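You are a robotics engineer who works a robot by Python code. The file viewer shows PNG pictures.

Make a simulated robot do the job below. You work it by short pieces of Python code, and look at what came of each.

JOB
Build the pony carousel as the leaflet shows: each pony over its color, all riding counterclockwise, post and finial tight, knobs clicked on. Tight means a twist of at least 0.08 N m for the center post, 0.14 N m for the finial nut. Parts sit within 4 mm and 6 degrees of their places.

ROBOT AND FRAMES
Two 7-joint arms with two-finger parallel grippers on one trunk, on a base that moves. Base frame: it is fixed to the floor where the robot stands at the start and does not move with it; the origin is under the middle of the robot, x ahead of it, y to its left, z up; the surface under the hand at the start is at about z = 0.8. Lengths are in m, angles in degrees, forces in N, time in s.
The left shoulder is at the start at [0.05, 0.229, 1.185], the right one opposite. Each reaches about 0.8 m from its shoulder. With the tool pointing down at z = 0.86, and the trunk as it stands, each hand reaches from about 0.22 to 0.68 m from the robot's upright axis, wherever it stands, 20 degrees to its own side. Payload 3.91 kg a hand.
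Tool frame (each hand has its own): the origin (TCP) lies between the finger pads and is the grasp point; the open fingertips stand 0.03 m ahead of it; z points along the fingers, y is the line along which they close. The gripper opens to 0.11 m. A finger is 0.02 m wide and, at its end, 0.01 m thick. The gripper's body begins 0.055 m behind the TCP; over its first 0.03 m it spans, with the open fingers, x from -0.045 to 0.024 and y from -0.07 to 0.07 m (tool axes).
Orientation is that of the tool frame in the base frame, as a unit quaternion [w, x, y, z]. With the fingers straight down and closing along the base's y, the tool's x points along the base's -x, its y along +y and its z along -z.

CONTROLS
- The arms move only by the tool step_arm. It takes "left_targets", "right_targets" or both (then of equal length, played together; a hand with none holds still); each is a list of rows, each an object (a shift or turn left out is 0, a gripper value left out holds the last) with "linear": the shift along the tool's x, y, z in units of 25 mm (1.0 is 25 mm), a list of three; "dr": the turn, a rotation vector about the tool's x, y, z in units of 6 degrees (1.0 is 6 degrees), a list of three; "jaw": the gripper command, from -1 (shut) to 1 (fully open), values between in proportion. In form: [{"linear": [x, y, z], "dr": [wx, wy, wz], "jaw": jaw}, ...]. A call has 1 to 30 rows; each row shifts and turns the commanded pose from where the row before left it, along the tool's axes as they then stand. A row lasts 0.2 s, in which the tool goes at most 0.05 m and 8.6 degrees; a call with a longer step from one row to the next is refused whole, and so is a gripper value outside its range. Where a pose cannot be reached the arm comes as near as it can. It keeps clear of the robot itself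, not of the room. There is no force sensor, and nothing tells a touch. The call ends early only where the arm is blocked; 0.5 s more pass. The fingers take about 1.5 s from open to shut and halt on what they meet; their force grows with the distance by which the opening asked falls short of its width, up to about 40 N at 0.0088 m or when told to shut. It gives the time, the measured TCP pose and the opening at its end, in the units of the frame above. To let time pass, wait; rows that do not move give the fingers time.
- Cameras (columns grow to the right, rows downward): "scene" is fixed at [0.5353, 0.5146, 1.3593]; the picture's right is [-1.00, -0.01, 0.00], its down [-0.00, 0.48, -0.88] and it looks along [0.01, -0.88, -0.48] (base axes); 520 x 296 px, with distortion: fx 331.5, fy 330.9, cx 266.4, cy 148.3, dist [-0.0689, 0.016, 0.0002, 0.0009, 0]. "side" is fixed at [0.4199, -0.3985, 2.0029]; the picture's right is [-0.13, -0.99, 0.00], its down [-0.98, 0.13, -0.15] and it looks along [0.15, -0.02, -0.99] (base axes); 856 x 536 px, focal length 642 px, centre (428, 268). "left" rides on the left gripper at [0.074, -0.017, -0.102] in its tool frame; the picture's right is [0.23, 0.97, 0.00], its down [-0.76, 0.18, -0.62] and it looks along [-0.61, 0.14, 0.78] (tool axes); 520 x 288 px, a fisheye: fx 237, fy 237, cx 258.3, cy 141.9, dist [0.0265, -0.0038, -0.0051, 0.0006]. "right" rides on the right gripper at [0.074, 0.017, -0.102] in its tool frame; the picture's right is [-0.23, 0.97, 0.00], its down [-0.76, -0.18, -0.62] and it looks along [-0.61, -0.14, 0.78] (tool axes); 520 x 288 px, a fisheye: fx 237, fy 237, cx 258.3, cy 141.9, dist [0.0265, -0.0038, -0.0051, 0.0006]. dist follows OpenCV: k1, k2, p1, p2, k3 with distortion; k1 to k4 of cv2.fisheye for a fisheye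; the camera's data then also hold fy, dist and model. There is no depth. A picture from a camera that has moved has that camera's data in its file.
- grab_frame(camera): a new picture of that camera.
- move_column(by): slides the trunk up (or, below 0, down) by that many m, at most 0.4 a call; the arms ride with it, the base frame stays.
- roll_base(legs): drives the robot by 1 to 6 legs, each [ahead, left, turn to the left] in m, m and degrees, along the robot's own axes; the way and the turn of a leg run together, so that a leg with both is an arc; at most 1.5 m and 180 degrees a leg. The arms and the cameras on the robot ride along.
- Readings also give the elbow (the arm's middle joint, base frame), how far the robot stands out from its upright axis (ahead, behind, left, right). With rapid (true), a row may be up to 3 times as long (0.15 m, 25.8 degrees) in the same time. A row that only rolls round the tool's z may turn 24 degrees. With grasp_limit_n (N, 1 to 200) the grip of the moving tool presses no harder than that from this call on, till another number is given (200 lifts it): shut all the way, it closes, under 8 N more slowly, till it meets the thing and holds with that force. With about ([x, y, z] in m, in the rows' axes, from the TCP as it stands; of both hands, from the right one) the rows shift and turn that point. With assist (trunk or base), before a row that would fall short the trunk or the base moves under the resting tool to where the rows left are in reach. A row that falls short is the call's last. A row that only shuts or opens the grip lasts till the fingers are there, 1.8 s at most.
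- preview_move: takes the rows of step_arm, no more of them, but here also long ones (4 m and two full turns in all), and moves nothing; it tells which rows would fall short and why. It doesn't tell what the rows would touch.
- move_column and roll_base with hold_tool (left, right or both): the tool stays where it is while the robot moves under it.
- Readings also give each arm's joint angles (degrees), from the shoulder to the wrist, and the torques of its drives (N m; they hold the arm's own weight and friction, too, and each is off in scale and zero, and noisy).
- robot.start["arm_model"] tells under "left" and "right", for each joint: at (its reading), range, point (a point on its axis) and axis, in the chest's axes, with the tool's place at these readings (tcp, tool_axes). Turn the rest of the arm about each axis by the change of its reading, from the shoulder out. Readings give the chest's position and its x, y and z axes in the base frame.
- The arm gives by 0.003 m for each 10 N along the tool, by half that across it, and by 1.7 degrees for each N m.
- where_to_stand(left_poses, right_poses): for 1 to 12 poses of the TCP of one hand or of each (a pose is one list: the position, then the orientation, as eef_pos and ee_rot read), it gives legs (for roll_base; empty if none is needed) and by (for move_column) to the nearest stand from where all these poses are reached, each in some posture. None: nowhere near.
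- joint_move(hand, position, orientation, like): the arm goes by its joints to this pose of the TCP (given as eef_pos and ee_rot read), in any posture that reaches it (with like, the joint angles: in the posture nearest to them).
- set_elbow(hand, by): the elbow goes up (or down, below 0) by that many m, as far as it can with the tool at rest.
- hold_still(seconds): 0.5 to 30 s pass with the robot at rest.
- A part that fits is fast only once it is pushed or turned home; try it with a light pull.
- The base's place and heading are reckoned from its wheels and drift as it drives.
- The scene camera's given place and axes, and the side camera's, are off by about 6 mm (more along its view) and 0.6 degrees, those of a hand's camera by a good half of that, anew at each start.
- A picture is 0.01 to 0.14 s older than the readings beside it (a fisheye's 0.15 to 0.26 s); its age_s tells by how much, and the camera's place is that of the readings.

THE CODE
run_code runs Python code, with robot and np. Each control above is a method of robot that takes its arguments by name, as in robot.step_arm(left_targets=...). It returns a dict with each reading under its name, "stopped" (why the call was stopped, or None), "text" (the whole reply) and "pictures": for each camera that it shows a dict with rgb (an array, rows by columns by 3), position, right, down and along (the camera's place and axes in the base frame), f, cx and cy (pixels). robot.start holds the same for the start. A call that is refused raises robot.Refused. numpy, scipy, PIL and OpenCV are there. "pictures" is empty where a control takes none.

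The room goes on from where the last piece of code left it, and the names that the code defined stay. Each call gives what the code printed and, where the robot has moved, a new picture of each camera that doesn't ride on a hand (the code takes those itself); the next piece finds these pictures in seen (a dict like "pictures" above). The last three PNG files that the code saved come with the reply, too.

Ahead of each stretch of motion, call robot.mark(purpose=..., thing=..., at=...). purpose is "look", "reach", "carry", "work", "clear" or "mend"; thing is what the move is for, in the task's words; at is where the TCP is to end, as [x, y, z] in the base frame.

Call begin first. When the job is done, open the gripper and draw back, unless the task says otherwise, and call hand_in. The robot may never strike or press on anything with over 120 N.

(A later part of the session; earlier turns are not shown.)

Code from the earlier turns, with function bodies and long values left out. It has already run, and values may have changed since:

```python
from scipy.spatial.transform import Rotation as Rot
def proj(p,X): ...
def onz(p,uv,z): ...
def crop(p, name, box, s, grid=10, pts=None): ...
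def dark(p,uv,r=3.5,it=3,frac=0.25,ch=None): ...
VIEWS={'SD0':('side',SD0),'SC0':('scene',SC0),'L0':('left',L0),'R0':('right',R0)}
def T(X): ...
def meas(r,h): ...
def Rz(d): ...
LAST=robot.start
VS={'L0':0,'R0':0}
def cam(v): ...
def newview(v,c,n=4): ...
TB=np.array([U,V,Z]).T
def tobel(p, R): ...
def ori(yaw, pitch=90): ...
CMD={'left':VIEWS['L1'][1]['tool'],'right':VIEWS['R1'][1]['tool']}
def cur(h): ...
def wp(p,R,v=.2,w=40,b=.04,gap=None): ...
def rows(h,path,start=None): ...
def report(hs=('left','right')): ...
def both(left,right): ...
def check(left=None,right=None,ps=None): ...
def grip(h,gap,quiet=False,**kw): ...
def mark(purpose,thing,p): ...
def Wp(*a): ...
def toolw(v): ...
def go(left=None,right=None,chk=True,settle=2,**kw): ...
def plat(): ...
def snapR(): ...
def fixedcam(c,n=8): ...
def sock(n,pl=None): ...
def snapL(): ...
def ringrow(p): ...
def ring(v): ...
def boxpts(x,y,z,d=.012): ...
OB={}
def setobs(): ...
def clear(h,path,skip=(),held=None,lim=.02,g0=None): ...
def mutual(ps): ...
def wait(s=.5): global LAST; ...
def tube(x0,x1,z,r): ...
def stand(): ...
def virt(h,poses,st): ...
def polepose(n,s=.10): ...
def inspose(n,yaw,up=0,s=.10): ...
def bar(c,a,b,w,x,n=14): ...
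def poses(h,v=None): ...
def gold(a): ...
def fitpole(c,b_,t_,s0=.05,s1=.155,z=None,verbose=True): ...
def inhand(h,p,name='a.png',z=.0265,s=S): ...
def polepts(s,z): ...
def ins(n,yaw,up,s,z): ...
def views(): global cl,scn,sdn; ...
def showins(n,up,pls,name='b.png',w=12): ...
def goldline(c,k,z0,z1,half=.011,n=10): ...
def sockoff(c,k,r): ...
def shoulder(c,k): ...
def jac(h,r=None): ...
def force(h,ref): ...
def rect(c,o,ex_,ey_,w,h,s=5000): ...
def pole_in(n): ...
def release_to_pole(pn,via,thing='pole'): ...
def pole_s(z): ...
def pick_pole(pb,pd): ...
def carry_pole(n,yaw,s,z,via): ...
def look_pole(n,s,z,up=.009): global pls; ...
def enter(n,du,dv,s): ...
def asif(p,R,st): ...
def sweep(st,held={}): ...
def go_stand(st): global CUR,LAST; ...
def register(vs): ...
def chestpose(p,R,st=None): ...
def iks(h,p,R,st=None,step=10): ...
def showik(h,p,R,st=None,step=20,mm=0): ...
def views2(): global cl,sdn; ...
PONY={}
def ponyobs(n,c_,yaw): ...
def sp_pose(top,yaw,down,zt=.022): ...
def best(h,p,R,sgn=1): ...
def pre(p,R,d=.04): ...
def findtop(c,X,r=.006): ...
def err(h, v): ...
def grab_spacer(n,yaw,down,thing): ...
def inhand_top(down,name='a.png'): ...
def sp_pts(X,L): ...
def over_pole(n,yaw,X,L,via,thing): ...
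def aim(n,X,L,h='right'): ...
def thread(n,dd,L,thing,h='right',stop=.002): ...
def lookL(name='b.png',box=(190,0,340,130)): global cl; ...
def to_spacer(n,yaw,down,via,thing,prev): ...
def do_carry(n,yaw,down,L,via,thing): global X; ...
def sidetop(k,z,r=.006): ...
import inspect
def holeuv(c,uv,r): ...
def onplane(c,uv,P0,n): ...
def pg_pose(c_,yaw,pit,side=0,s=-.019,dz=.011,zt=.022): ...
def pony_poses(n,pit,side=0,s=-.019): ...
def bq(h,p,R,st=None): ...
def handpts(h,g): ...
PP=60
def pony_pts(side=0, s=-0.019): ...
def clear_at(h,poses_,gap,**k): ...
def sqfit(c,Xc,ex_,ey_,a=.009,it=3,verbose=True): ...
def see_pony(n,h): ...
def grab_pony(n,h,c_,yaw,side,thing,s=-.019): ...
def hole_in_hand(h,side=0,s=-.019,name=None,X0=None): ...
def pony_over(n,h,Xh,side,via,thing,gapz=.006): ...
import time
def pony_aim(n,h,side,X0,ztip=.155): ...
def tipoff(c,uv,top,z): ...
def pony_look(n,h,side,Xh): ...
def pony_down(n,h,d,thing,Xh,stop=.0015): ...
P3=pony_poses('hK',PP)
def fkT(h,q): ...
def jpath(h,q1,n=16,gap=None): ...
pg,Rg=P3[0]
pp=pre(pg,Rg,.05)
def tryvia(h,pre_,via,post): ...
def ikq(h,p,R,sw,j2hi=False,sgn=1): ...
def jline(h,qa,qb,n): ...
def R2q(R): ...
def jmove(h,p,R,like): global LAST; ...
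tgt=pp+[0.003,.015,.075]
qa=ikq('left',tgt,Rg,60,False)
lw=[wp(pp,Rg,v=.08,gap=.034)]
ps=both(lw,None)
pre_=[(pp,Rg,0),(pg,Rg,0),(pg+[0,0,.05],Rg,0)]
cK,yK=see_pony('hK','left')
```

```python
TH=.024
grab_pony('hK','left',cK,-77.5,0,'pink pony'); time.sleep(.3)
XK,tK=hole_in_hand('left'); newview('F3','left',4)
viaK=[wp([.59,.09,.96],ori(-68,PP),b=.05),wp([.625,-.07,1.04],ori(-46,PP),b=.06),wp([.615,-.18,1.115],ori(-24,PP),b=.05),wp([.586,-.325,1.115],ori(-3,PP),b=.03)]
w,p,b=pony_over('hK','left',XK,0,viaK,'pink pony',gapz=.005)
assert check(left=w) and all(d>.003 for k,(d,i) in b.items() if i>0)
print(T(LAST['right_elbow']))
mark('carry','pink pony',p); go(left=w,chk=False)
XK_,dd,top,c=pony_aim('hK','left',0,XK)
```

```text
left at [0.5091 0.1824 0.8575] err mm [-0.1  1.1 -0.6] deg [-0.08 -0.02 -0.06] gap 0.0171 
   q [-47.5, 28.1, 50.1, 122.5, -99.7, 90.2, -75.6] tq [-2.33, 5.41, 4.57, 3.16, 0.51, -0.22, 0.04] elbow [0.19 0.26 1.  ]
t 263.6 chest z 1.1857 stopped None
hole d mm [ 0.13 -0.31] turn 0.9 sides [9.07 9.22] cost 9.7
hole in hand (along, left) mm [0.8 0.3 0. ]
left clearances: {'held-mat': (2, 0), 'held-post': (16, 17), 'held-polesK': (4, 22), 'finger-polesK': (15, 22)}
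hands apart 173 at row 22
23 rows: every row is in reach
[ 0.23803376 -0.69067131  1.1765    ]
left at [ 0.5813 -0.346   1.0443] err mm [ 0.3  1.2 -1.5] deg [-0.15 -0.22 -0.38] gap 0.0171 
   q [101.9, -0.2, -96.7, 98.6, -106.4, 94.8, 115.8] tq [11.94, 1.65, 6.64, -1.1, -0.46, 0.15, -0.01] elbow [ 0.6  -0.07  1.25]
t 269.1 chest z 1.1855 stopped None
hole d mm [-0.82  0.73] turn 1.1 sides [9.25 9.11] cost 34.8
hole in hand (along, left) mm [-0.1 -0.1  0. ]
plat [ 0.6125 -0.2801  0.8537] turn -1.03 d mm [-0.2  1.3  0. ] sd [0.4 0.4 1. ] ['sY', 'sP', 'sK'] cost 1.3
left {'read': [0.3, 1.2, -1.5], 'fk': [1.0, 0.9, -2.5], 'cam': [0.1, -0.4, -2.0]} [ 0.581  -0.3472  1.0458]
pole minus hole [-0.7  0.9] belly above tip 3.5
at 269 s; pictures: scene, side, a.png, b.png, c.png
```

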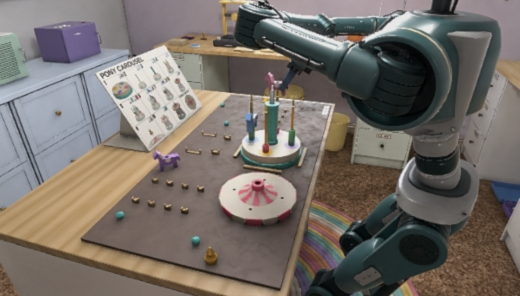

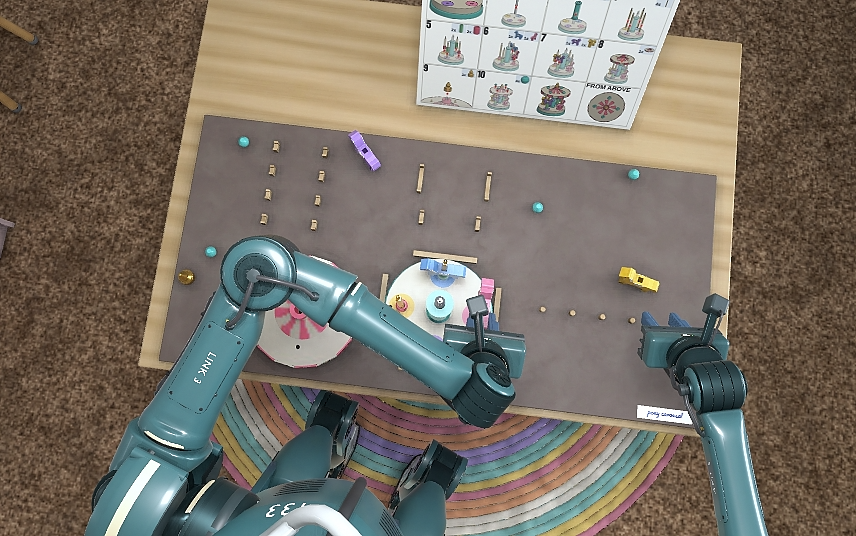

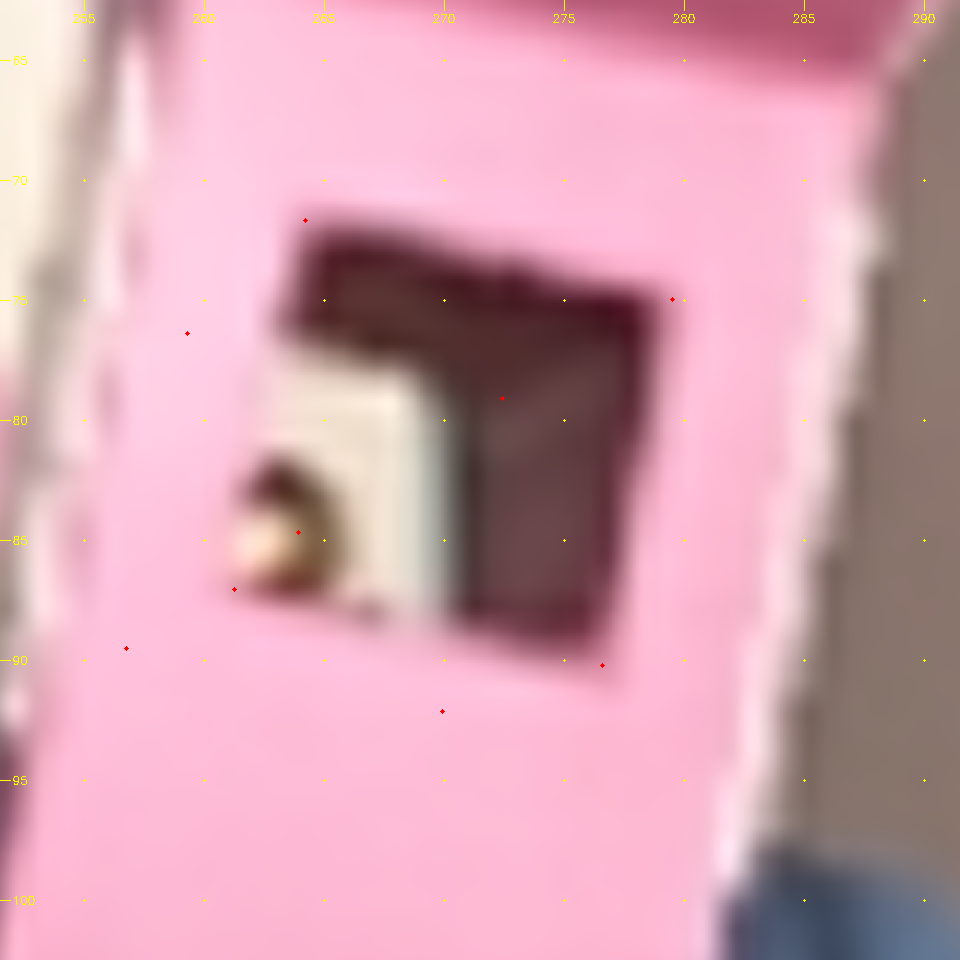

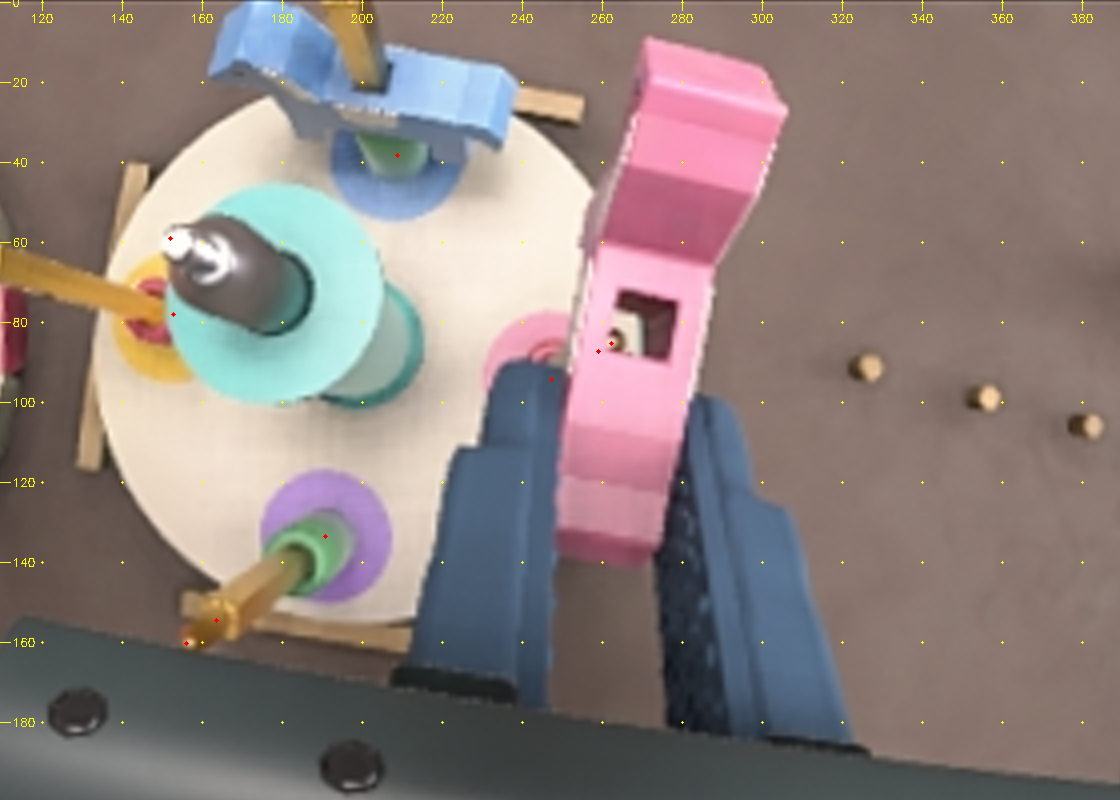

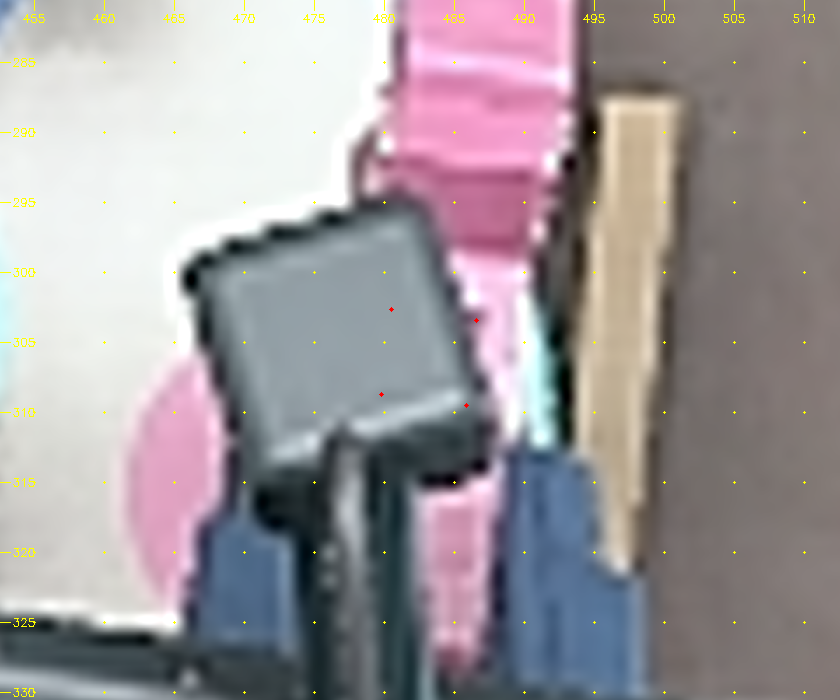

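```python
def pony_tip(n,h,side,d,Xh,dz):
    ref=LAST; p,R=cur(h); d=np.r_[d,0]
    mark('carry',{'hK':'pink','hP':'purple','hY':'yellow'}[n]+' pony',pony_poses(n,PP,side)[2][0])
    go(**{h:[wp(p+d+[0,0,-.002],R,v=.025,b=.001),wp(p+d+[0,0,-dz],R,v=.035)]},chk=False); print(force(h,ref))
    return pony_look(n,h,side,Xh)
top,c=pony_tip('hK','left',0,(-.0003,.0009),XK,.0205)
```

```text
left at [ 0.5817 -0.3463  1.0245] err mm [ 1.  -0.  -0.8] deg [-0.15 -0.22 -0.38] gap 0.0171 
   q [100.1, -0.4, -98.5, 99.1, -108.3, 93.6, 117.1] tq [11.36, 1.39, 6.28, -0.95, -0.53, 0.18, 0.04] elbow [ 0.6  -0.07  1.24]
t 270.4 chest z 1.1855 stopped None
[-0.5  0.1  0.8]
left {'read': [1.0, -0.0, -0.8], 'fk': [0.0, 0.9, -1.4], 'cam': [-0.1, 0.6, -0.3]} [ 0.5807 -0.3463  1.0253]
belly above shoulder 4.0
at 270 s; pictures: scene, side, a.png, c.png
```

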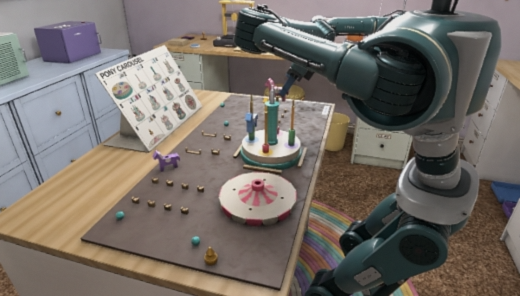

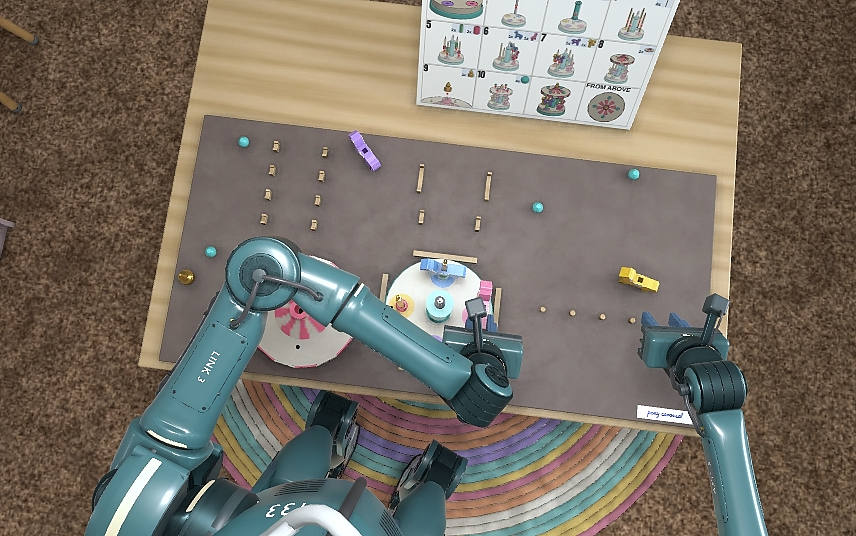

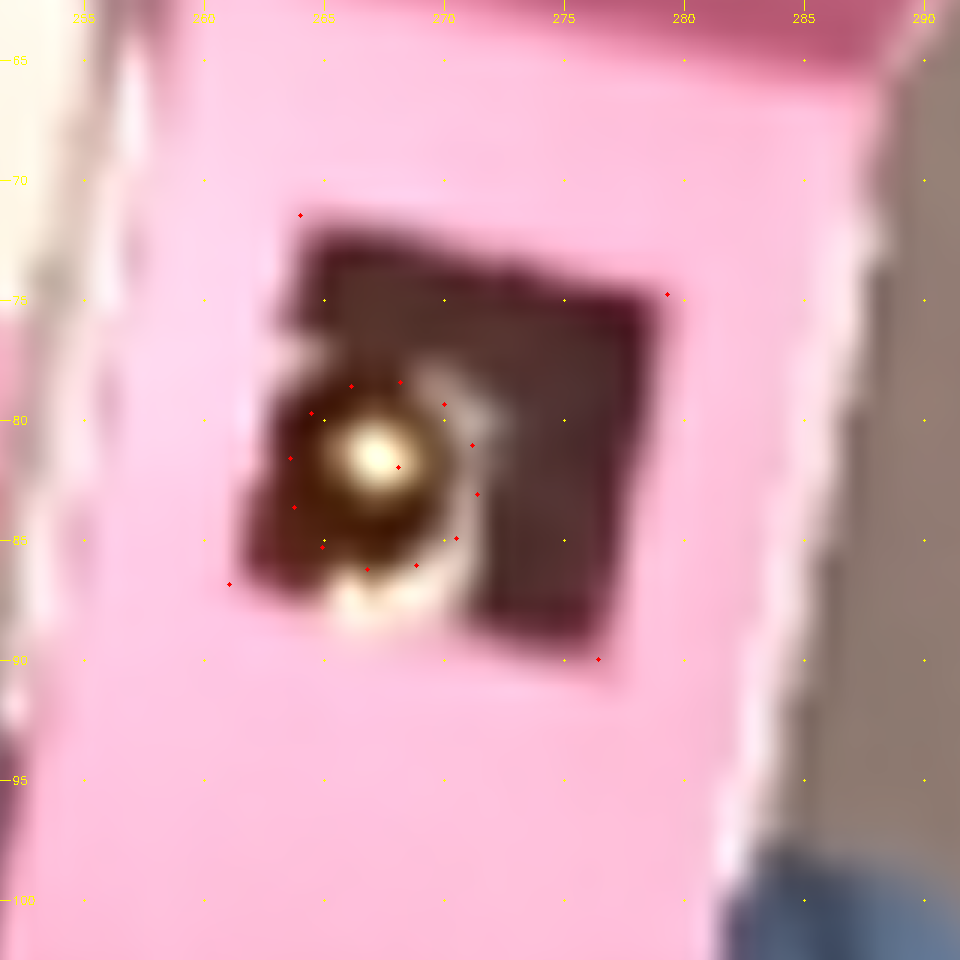

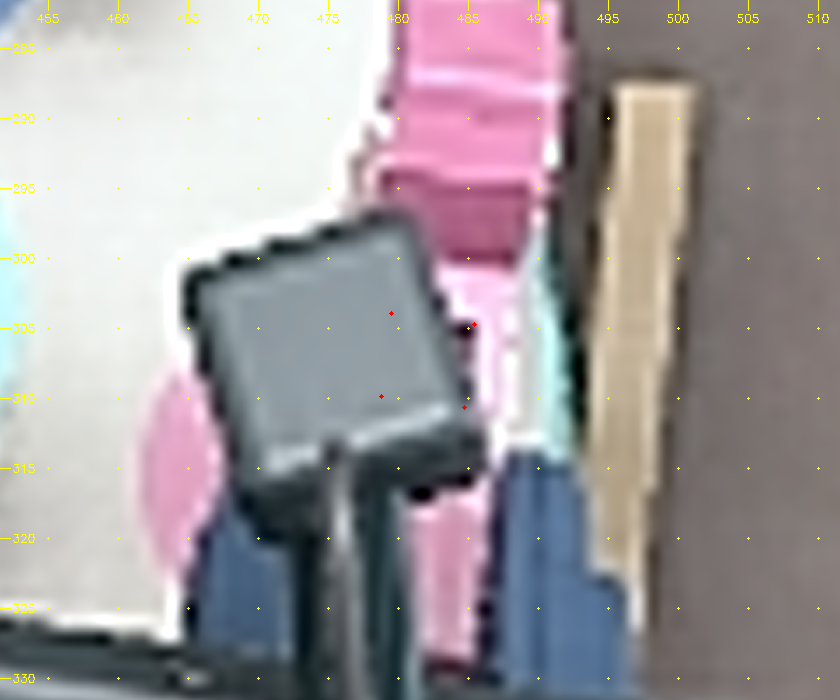

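```python
ok=pony_down('hK','left',(.0002,.0003),'pink pony',XK,stop=.0012)
newview('Pq','left',3); crop(cam('Pq'),'a.png',(20,0,400,240),3,20)
sc=fixedcam('scene'); crop(sc,'b.png',(225,70,325,180),9,10)
```

```text
left {'read': [0.4, 0.6, 0.3], 'fk': [1.5, 1.2, -1.2]} [ 0.5809 -0.346   1.0153]
F [ 0.4  0.5 -0.2]
12 rows: every row is in reach
left at [ 0.5794 -0.345   0.9125] err mm [-1.5  1.  -0.2] deg [-0.04 -0.21 -0.35] gap 0.0171 
   q [89.1, -2.9, -109.1, 95.4, -119.6, 86.2, 122.0] tq [11.87, -0.38, 6.18, -0.28, -0.53, 0.13, 0.06] elbow [ 0.6  -0.08  1.18]
t 274.2 chest z 1.1855 stopped None
F [ 1.6  0.2 -1.9]
left {'read': [-1.5, 1.0, -0.2], 'fk': [0.3, 1.0, -0.7]} [ 0.5809 -0.346   0.9127]
at 274 s; pictures: scene, side, a.png, b.png
```

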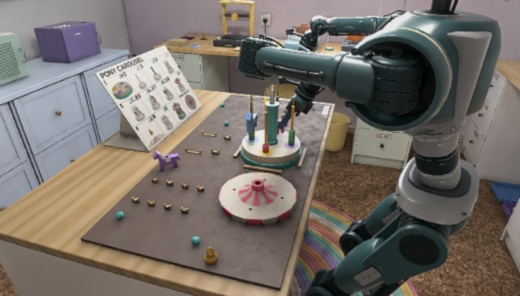

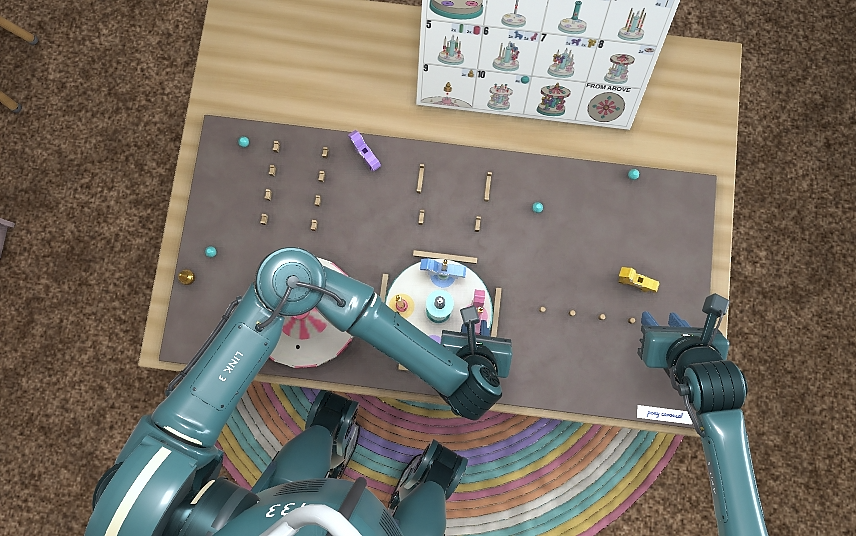

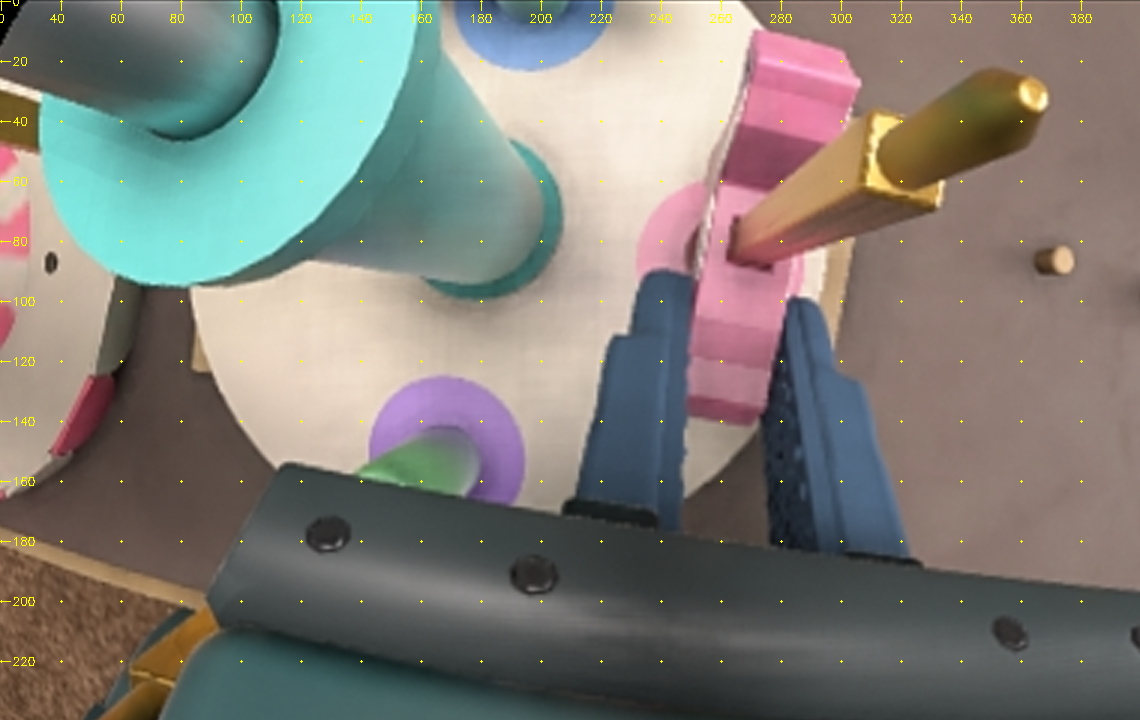

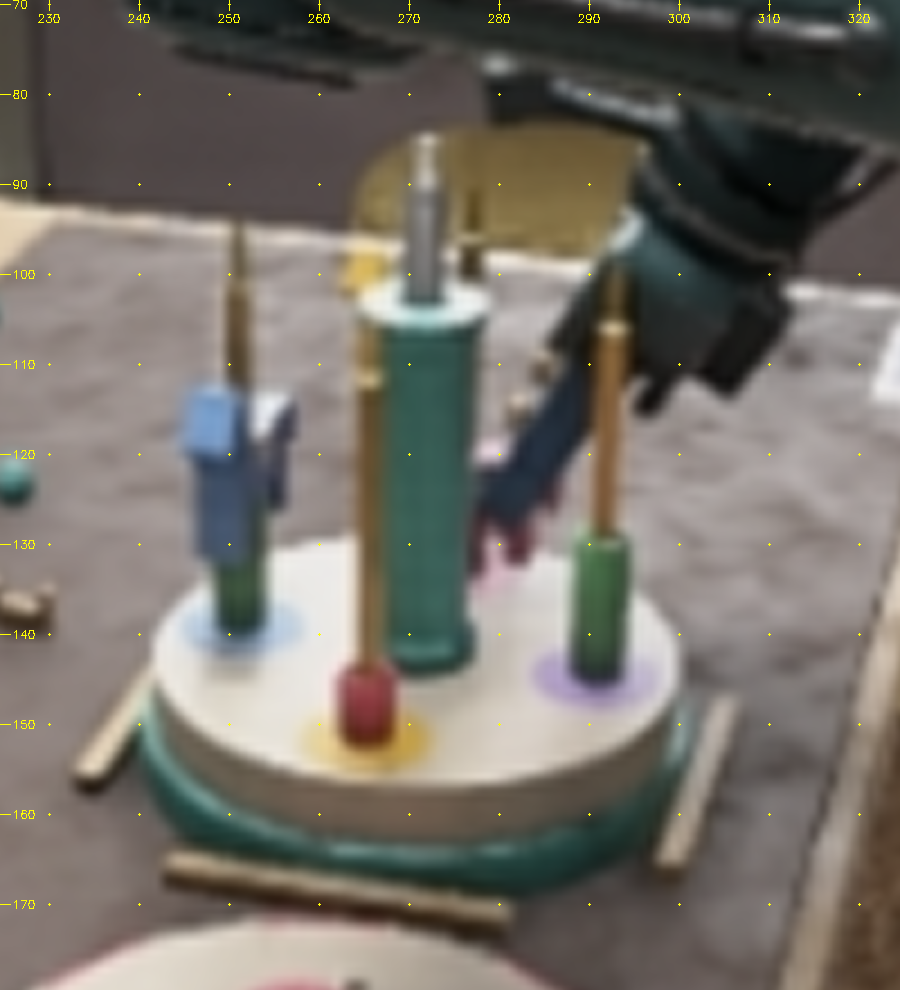

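```python
OBs=dict(OB); ponyobs('hK',sock('sK')+[0,0,.0505],-.8); 
sv={k:OB[k] for k in OB if k.startswith('hP')}; ponyobs('hP',sock('sP')+[0,0,.08],-90.8)
P3Y=pony_poses('hY',PP,180); print('yellow after purple'); clear_at('right',P3Y[1:]+[(pre(*P3Y[2],.12),P3Y[2][1])],.032,held=None); OB.update(sv)
P3P=pony_poses('hP',PP); pgP,RgP=P3P[0]; pgY,RgY=P3Y[0]
p0,R0_=cur('left')
lw=[wp(pre(p0,R0_,.085),R0_,v=.12,b=.025,gap=.032),wp([.55,-.335,1.09],ori(0,60),b=.04),wp([.64,-.22,1.12],ori(15,60),b=.06),wp([.80,-.16,1.0],ori(38,60),b=.05),wp(pre(pgP,RgP,.05),RgP)]
rw=[wp([.69,-.62,.97],ori(-50,60),b=.05,gap=.034),wp(pre(pgY,RgY,.05),RgY)]
ps=both(lw,rw); clear('left',ps['left']); clear('right',ps['right']); mutual(ps); check(ps=ps)
viaP=[wp([.74,-.12,1.0],ori(5,PP),b=.06),wp([.60,-.14,1.10],ori(-55,PP),b=.05),wp([.548,-.225,1.10],ori(-88,PP),b=.03)]
tryvia('left',ps['left'][::-1][::2][::-1]+[(pgP,RgP,0),(pgP+[0,0,.05],RgP,0)],viaP,P3P[1:])
viaY=[wp([.67,-.47,1.02],ori(-65,PP),b=.06),wp([.61,-.33,1.115],ori(-25,PP),b=.05),wp([.586,-.235,1.115],ori(-3,PP),b=.03)]
tryvia('right',ps['right'][::-1][::2][::-1]+[(pgY,RgY,0),(pgY+[0,0,.05],RgY,0)],viaY,P3Y[1:])
```

```text
yellow after purple
right clearances: {'finger-polesY': (12, 1), 'finger-sleeve': (17, 3), 'body-polesP': (4, 9), 'finger-hP4': (2, 7), 'body-sleeve': (16, 6), 'finger-hP3': (16, 7), 'finger-spY': (13, 7), 'body-hP1': (18, 7), 'body-hP2': (14, 7), 'body-hP3': (12, 7), 'body-hP4': (10, 7), 'camera-post': (19, 7)}
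left clearances: {'finger-sleeve': (18, 0), 'finger-polesK': (12, 0), 'finger-spK': (14, 0), 'finger-hK2': (9, 0), 'finger-hK3': (4, 0), 'finger-hK4': (4, 1), 'body-sleeve': (17, 0), 'body-polesP': (3, 0), 'camera-post': (18, 0)}
right clearances: {'finger-hY0': (9, 20), 'finger-hY1': (13, 20)}
hands apart 143 at row 6
21 rows: every row is in reach
18 every row is in reach
18 right hand would fall short: row 16, 17, 18 (row 16: the arm would meet the other arm; short by 0.072 m and 17.0 degrees; the last pose is in reach with the trunk moved by -0.3 m; with assist the robot looks for a place from which the rows are in reach)
at 274 s; pictures: scene, side
```

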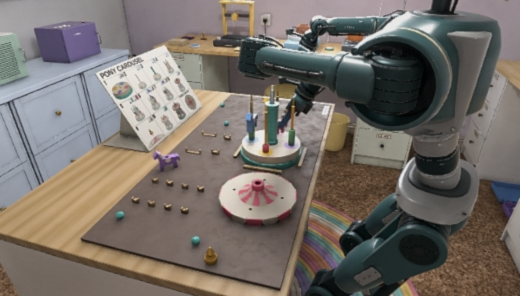

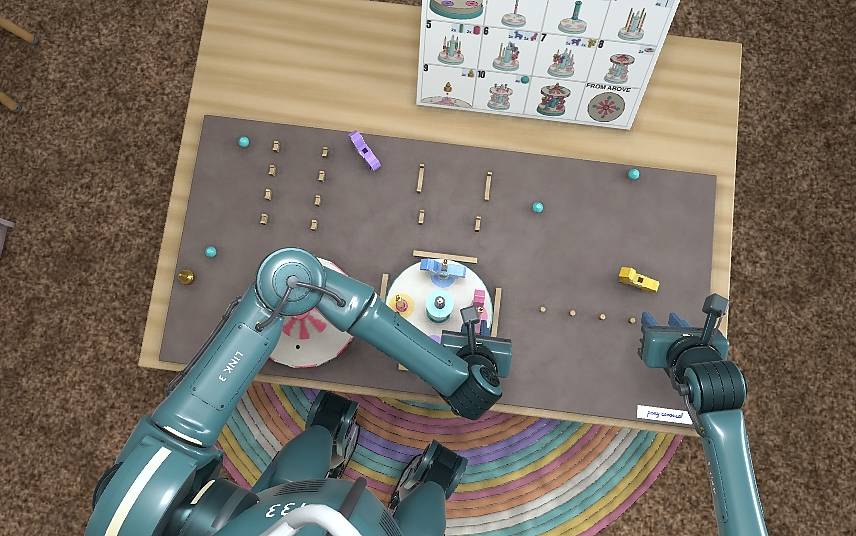

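```python
mark('clear','pink pony',lw[0]['p']); grip('left',.032,quiet=True)
mark('reach','purple and yellow ponies',pgY); go(left=lw,right=rw,chk=False)
def see_pony(n,h,name='a.png'):
    newview('Pp'+h,h,4); c=cam('Pp'+h); c0,y0=PONY[n]; u0=proj(c,TB@c0)[0]; uv=dark(c,u0,r=9); c1=onz(c,uv,c0[2])[0]
    X_,t,sd_=sqfit(c,c1,TB@Rz(y0)@[1,0,0],TB@Rz(y0)@[0,1,0]); X_=T(X_); print(n,X_.round(4),'moved',((X_-c0)*1e3).round(1),'yaw',round(y0+t,1))
    pts=[X_+Rz(y0+t)@[a*.0045,b*.0045,0] for a in(1,-1) for b in(1,-1)]+[X_+Rz(y0+t)@[a,b*.009,0] for a in(.009,-.01,-.02,-.028) for b in(1,-1)]
    crop(c,name,(180,0,340,150),6,10,pts=proj(c,Wp(*pts))); poses(h,'Pp'+h); return X_,y0+t
cY,yY=see_pony('hY','right','a.png'); cP,yP=see_pony('hP','left','b.png')
tryvia('right',[(pgY,RgY,0),(pgY+[0,0,.05],RgY,0)],viaY,P3Y[1:])
sd=fixedcam('side'); crop(sd,'c.png',(380,245,500,370),8,10)
```

```text
left at [ 0.856  -0.1491  0.9014] err mm [ 1.9 -1.2 -0.2] deg [ 0.23  0.1  -0.3 ] gap 0.0321 
   q [87.2, 16.7, -111.1, 58.4, -110.2, 78.9, 110.5] tq [15.22, 0.53, 4.81, -1.53, -0.49, 0.05, 0.01] elbow [0.63 0.02 1.16]
right at [ 0.7246 -0.5819  0.9027] err mm [0.2 0.4 1.2] deg [ 0.05 -0.06 -0.1 ] gap 0.0345 
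   q [78.3, 8.6, -90.0, 34.0, -123.2, 89.9, 111.5] tq [19.49, 0.21, 3.7, 0.74, -0.27, 0.2, 0.0] elbow [ 0.45 -0.51  1.12]
t 279.6 chest z 1.186 stopped None
hole d mm [-0.16 -0.14] turn -1.3 sides [9.21 9.16] cost 5.7
hY [ 0.7137 -0.6359  0.8502] moved [0.2 0.4 0. ] yaw 77.3
right {'read': [0.2, 0.4, 1.2], 'fk': [1.8, -0.4, 0.2], 'cam': [2.7, -0.9, 1.1]} [ 0.7244 -0.5824  0.9015]
hole d mm [ 0.36 -0.11] turn 1.5 sides [9.12 9.33] cost 12.4
hP [ 0.8941 -0.1089  0.8502] moved [0.  1.1 0. ] yaw 45.1
left {'read': [1.9, -1.2, -0.2], 'fk': [2.6, 0.1, -1.8], 'cam': [1.5, -1.2, -0.8]} [ 0.8541 -0.1479  0.9016]
7 every row is in reach
at 280 s; pictures: scene, side, a.png, b.png, c.png
```

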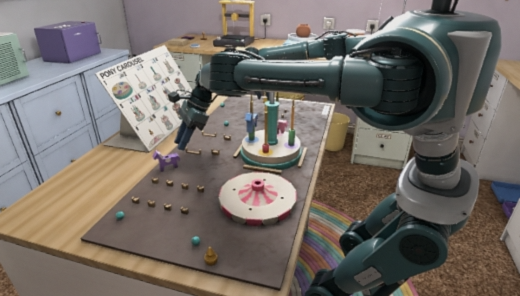

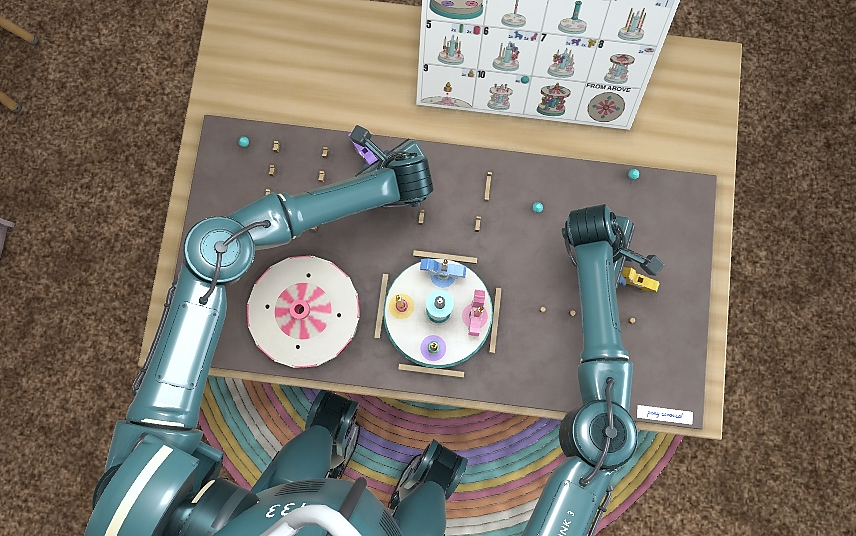

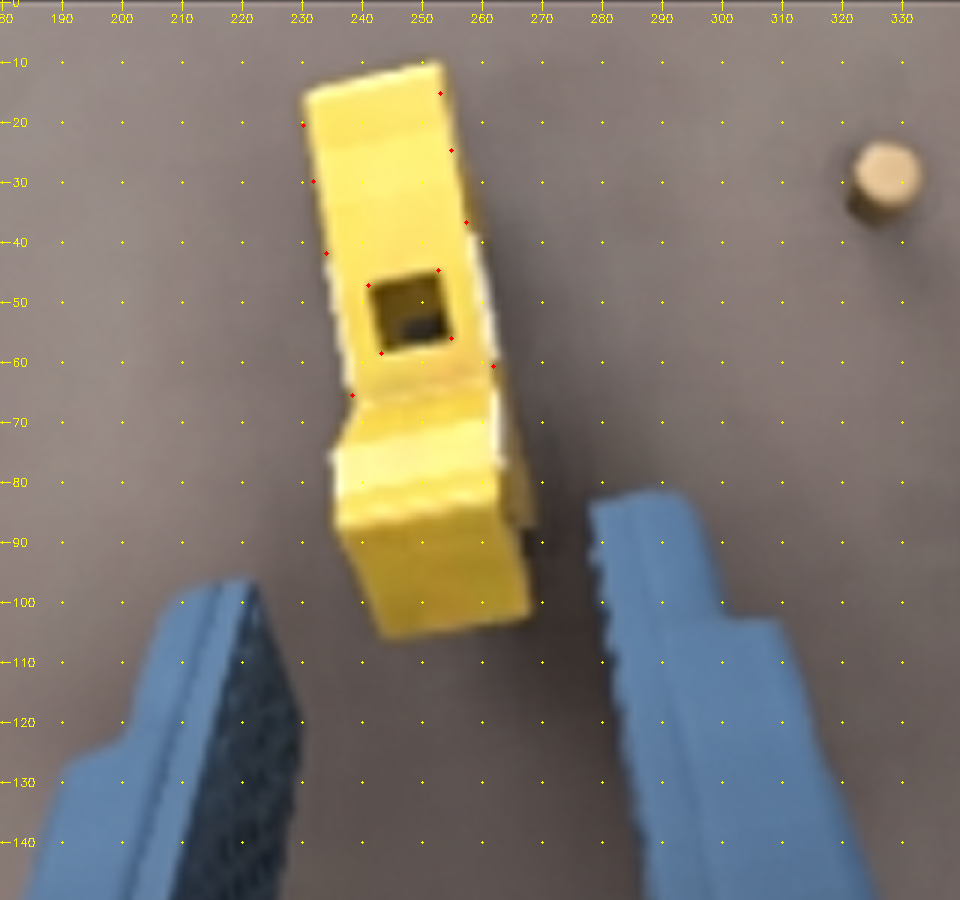

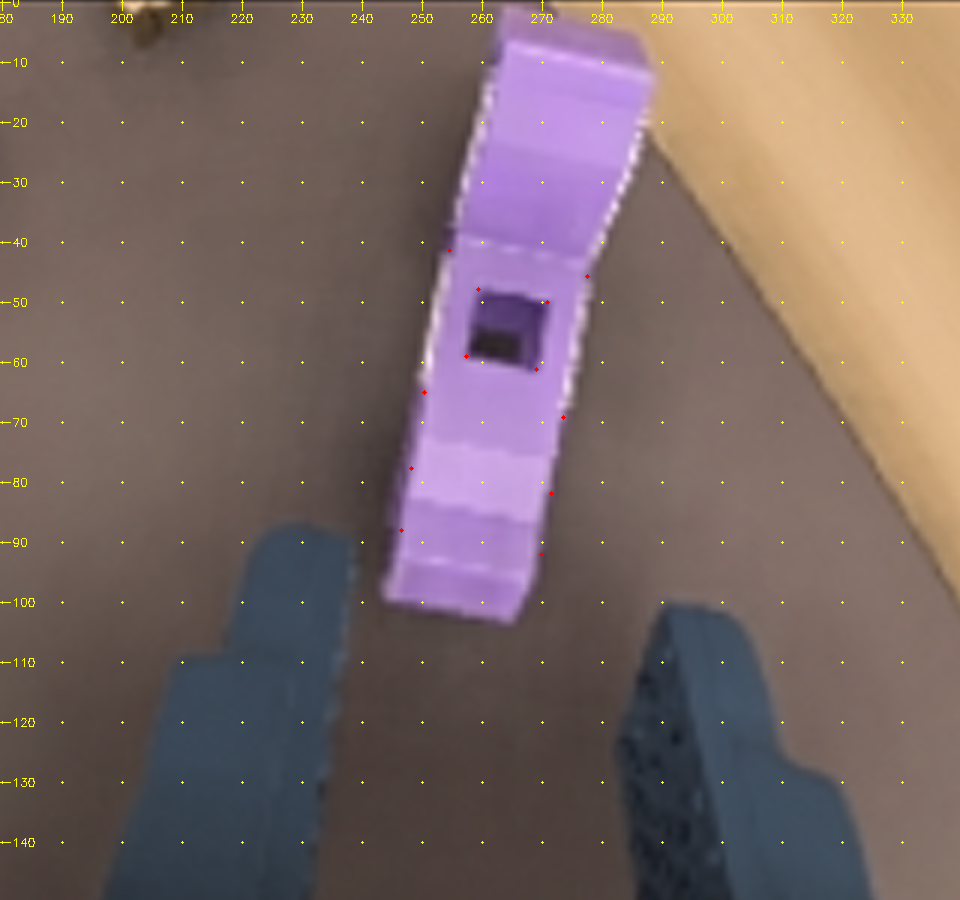

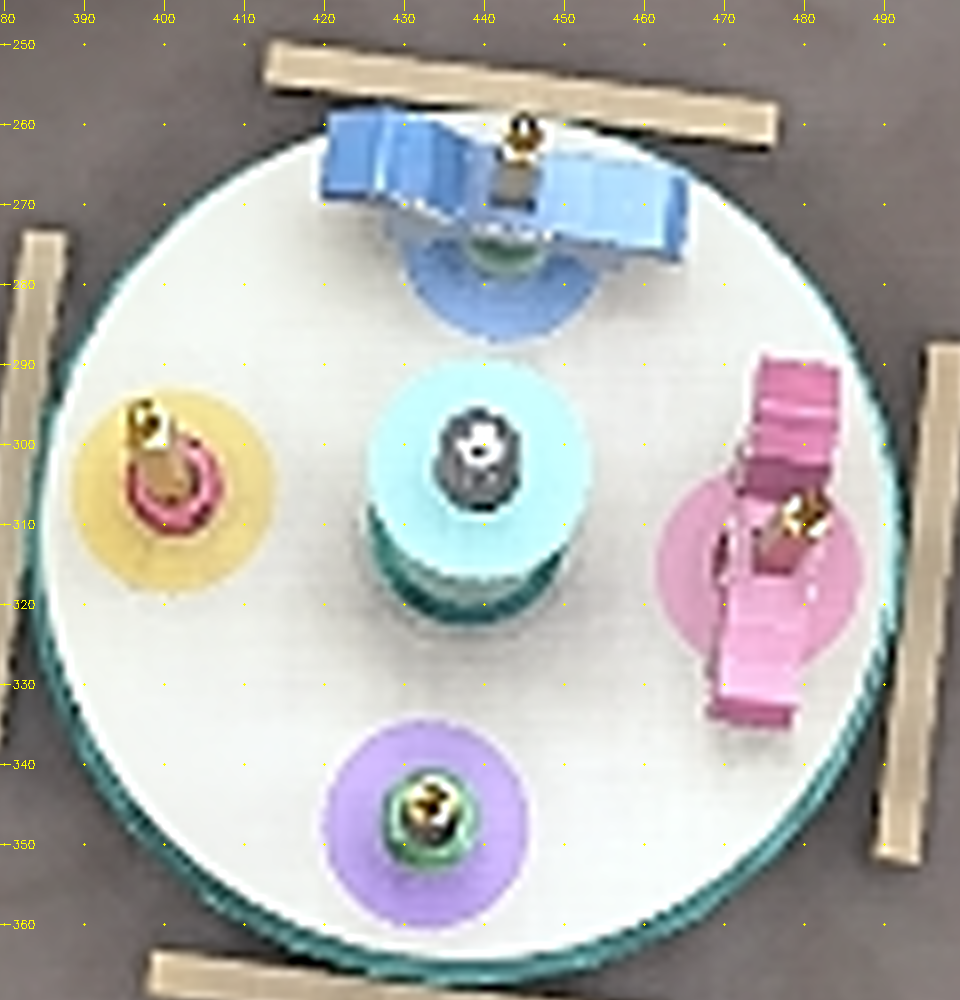

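```python
def grab_pony(n,h,c_,yaw,side,thing,s=-.019):
    p,R=pg_pose(c_,yaw,PP,side,s); e=np.clip((T(toolw('Pp'+h)[0])-cur(h)[0])*.6,-.001,.001)
    mark('reach',thing,p); go(**{h:[wp(p-e,R,v=.08)]},chk=False,settle=0,quiet=True); grip(h,0,grasp_limit_n=22)
    for i in range(5): OB.pop(n+str(i),None)
grab_pony('hY','right',cY,78.3,180,'yellow pony'); time.sleep(.3)
XY,tY=hole_in_hand('right',180)
w,p,b=pony_over('hY','right',XY,180,viaY,'yellow pony',gapz=.005)
assert check(right=w) and all(d>.003 for k,(d,i) in b.items() if i>0)
mark('carry','yellow pony',p); go(right=w,chk=False)
XY_,dd,top,c=pony_aim('hY','right',180,XY)
```

```text
right at [ 0.7192 -0.606   0.8583] err mm [0.  0.6 0.8] deg [ 0.09  0.05 -0.36] gap 0.0176 
   q [74.4, 6.8, -90.7, 25.4, -123.8, 83.1, 108.5] tq [18.98, 0.71, 2.64, 0.46, -0.27, 0.19, 0.04] elbow [ 0.45 -0.5   1.1 ]
t 282.6 chest z 1.186 stopped None
hole d mm [-0.26 -0.15] turn -0.4 sides [8.99 9.1 ] cost 5.8
hole in hand (along, left) mm [-0.6  0.4 -0. ]
right clearances: {'held-mat': (1, 0), 'held-post': (16, 14), 'held-polesY': (4, 20), 'finger-polesY': (15, 20)}
hands apart 120 at row 15
21 rows: every row is in reach
right at [ 0.584  -0.2144  1.0466] err mm [1.  0.3 0.8] deg [ 0.27 -0.03 -0.25] gap 0.0172 
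   q [92.3, 9.2, -86.9, 114.7, -116.5, 90.7, 87.5] tq [13.17, 0.82, 8.06, -0.02, -0.27, 0.03, 0.02] elbow [ 0.46 -0.51  1.2 ]
t 287.3 chest z 1.1847 stopped None
hole d mm [ 0.91 -1.13] turn -3.4 sides [9.18 5.33] cost 35.7
hole in hand (along, left) mm [ 0.1 -1.7  0. ]
plat [ 0.6131 -0.2795  0.8537] turn -0.79 d mm [ 0.4  1.9 -0. ] sd [0.6 1.4 3. ] ['sP'] cost 0.0
right {'read': [1.0, 0.3, 0.8], 'fk': [2.7, -0.4, 0.7], 'cam': [1.3, -1.2, 0.3]} [ 0.583  -0.2148  1.0458]
pole minus hole [-0.6  0.4] belly above tip 5.7
at 287 s; pictures: scene, side, a.png, b.png, c.png
```

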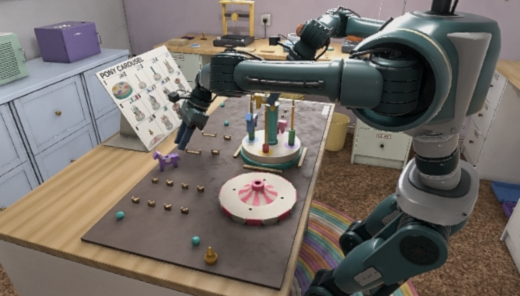

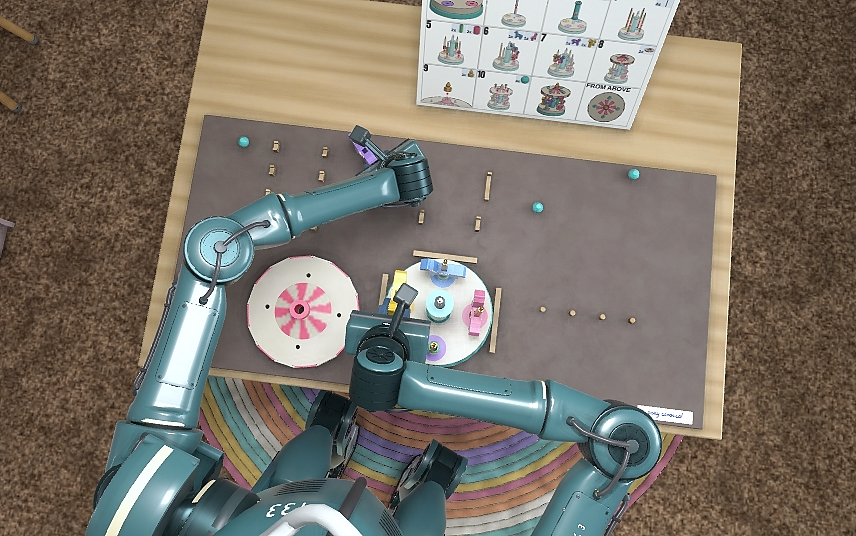

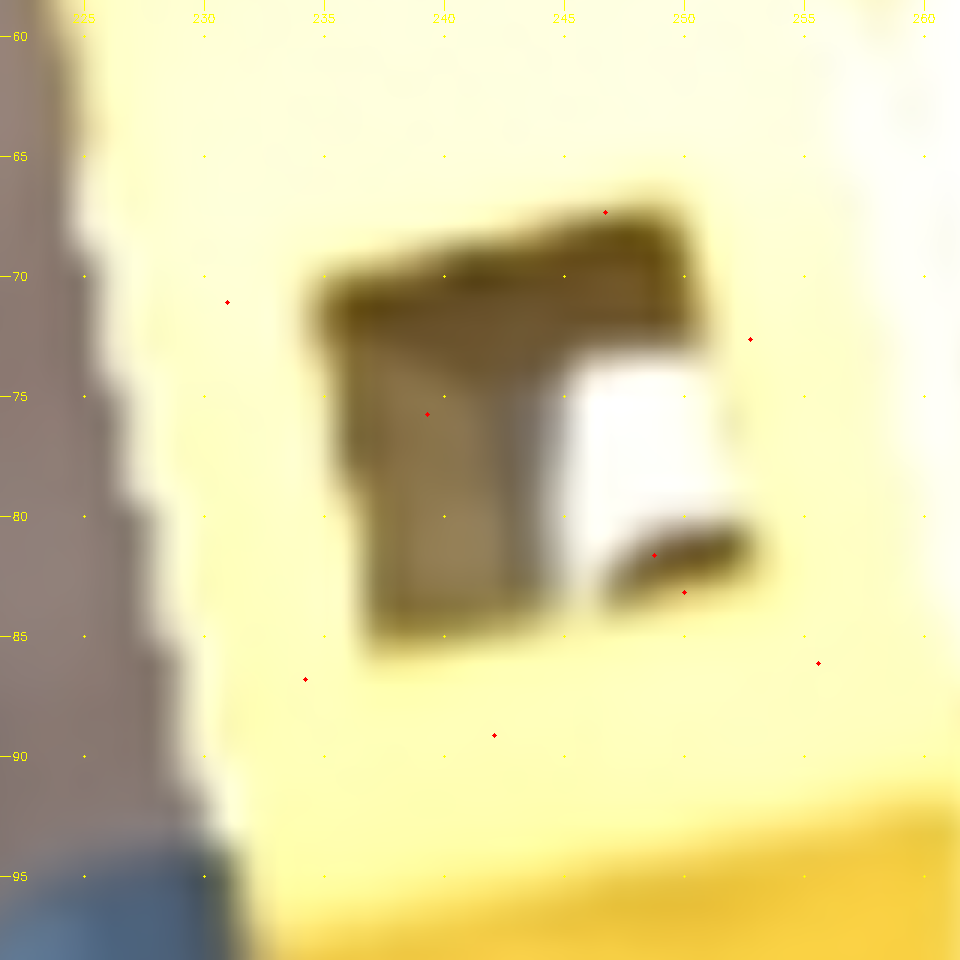

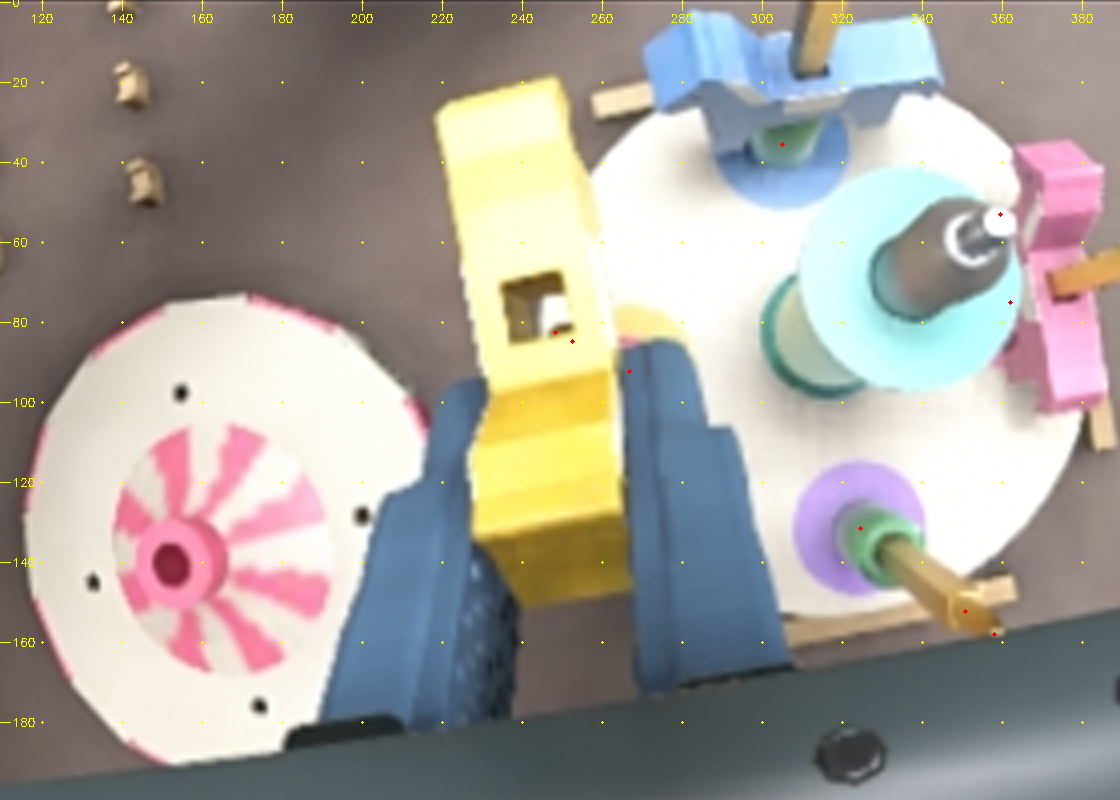

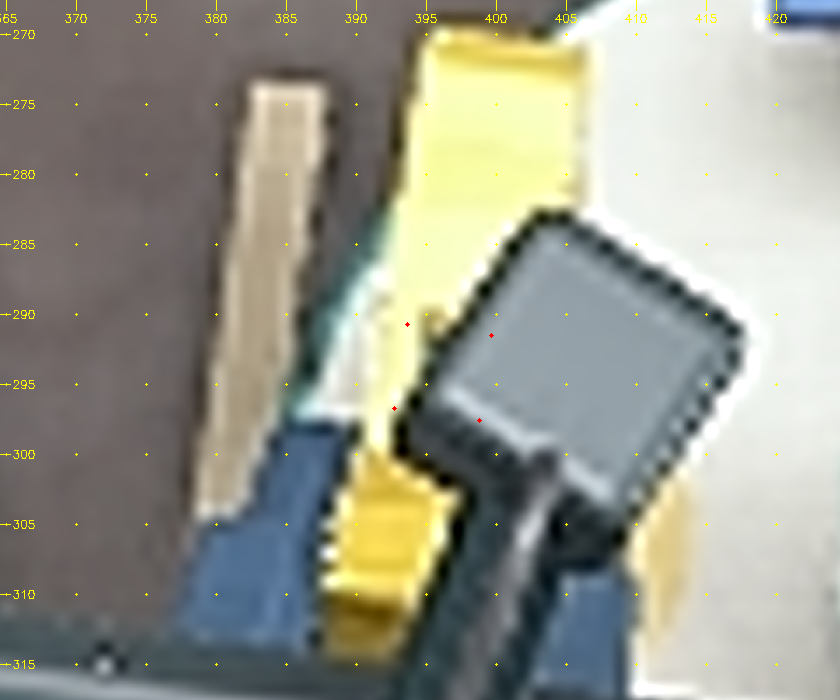

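```python
top,c=pony_tip('hY','right',180,(-.0012,.0012),XY,.022)
```

```text
right at [ 0.5836 -0.2125  1.025 ] err mm [1.8 1.1 1.2] deg [ 0.3  -0.03 -0.36] gap 0.0172 
   q [90.3, 8.9, -89.3, 115.0, -119.4, 89.5, 88.6] tq [12.94, 0.8, 8.13, 0.26, -0.29, 0.02, -0.01] elbow [ 0.46 -0.51  1.18]
t 288.6 chest z 1.1847 stopped None
[ 0.2 -0.1 -0.3]
right {'read': [1.8, 1.1, 1.2], 'fk': [2.3, 0.4, 1.4], 'cam': [1.6, -1.3, 0.8]} [ 0.5818 -0.2136  1.0238]
belly above shoulder 4.1
at 289 s; pictures: scene, side, a.png, c.png
```

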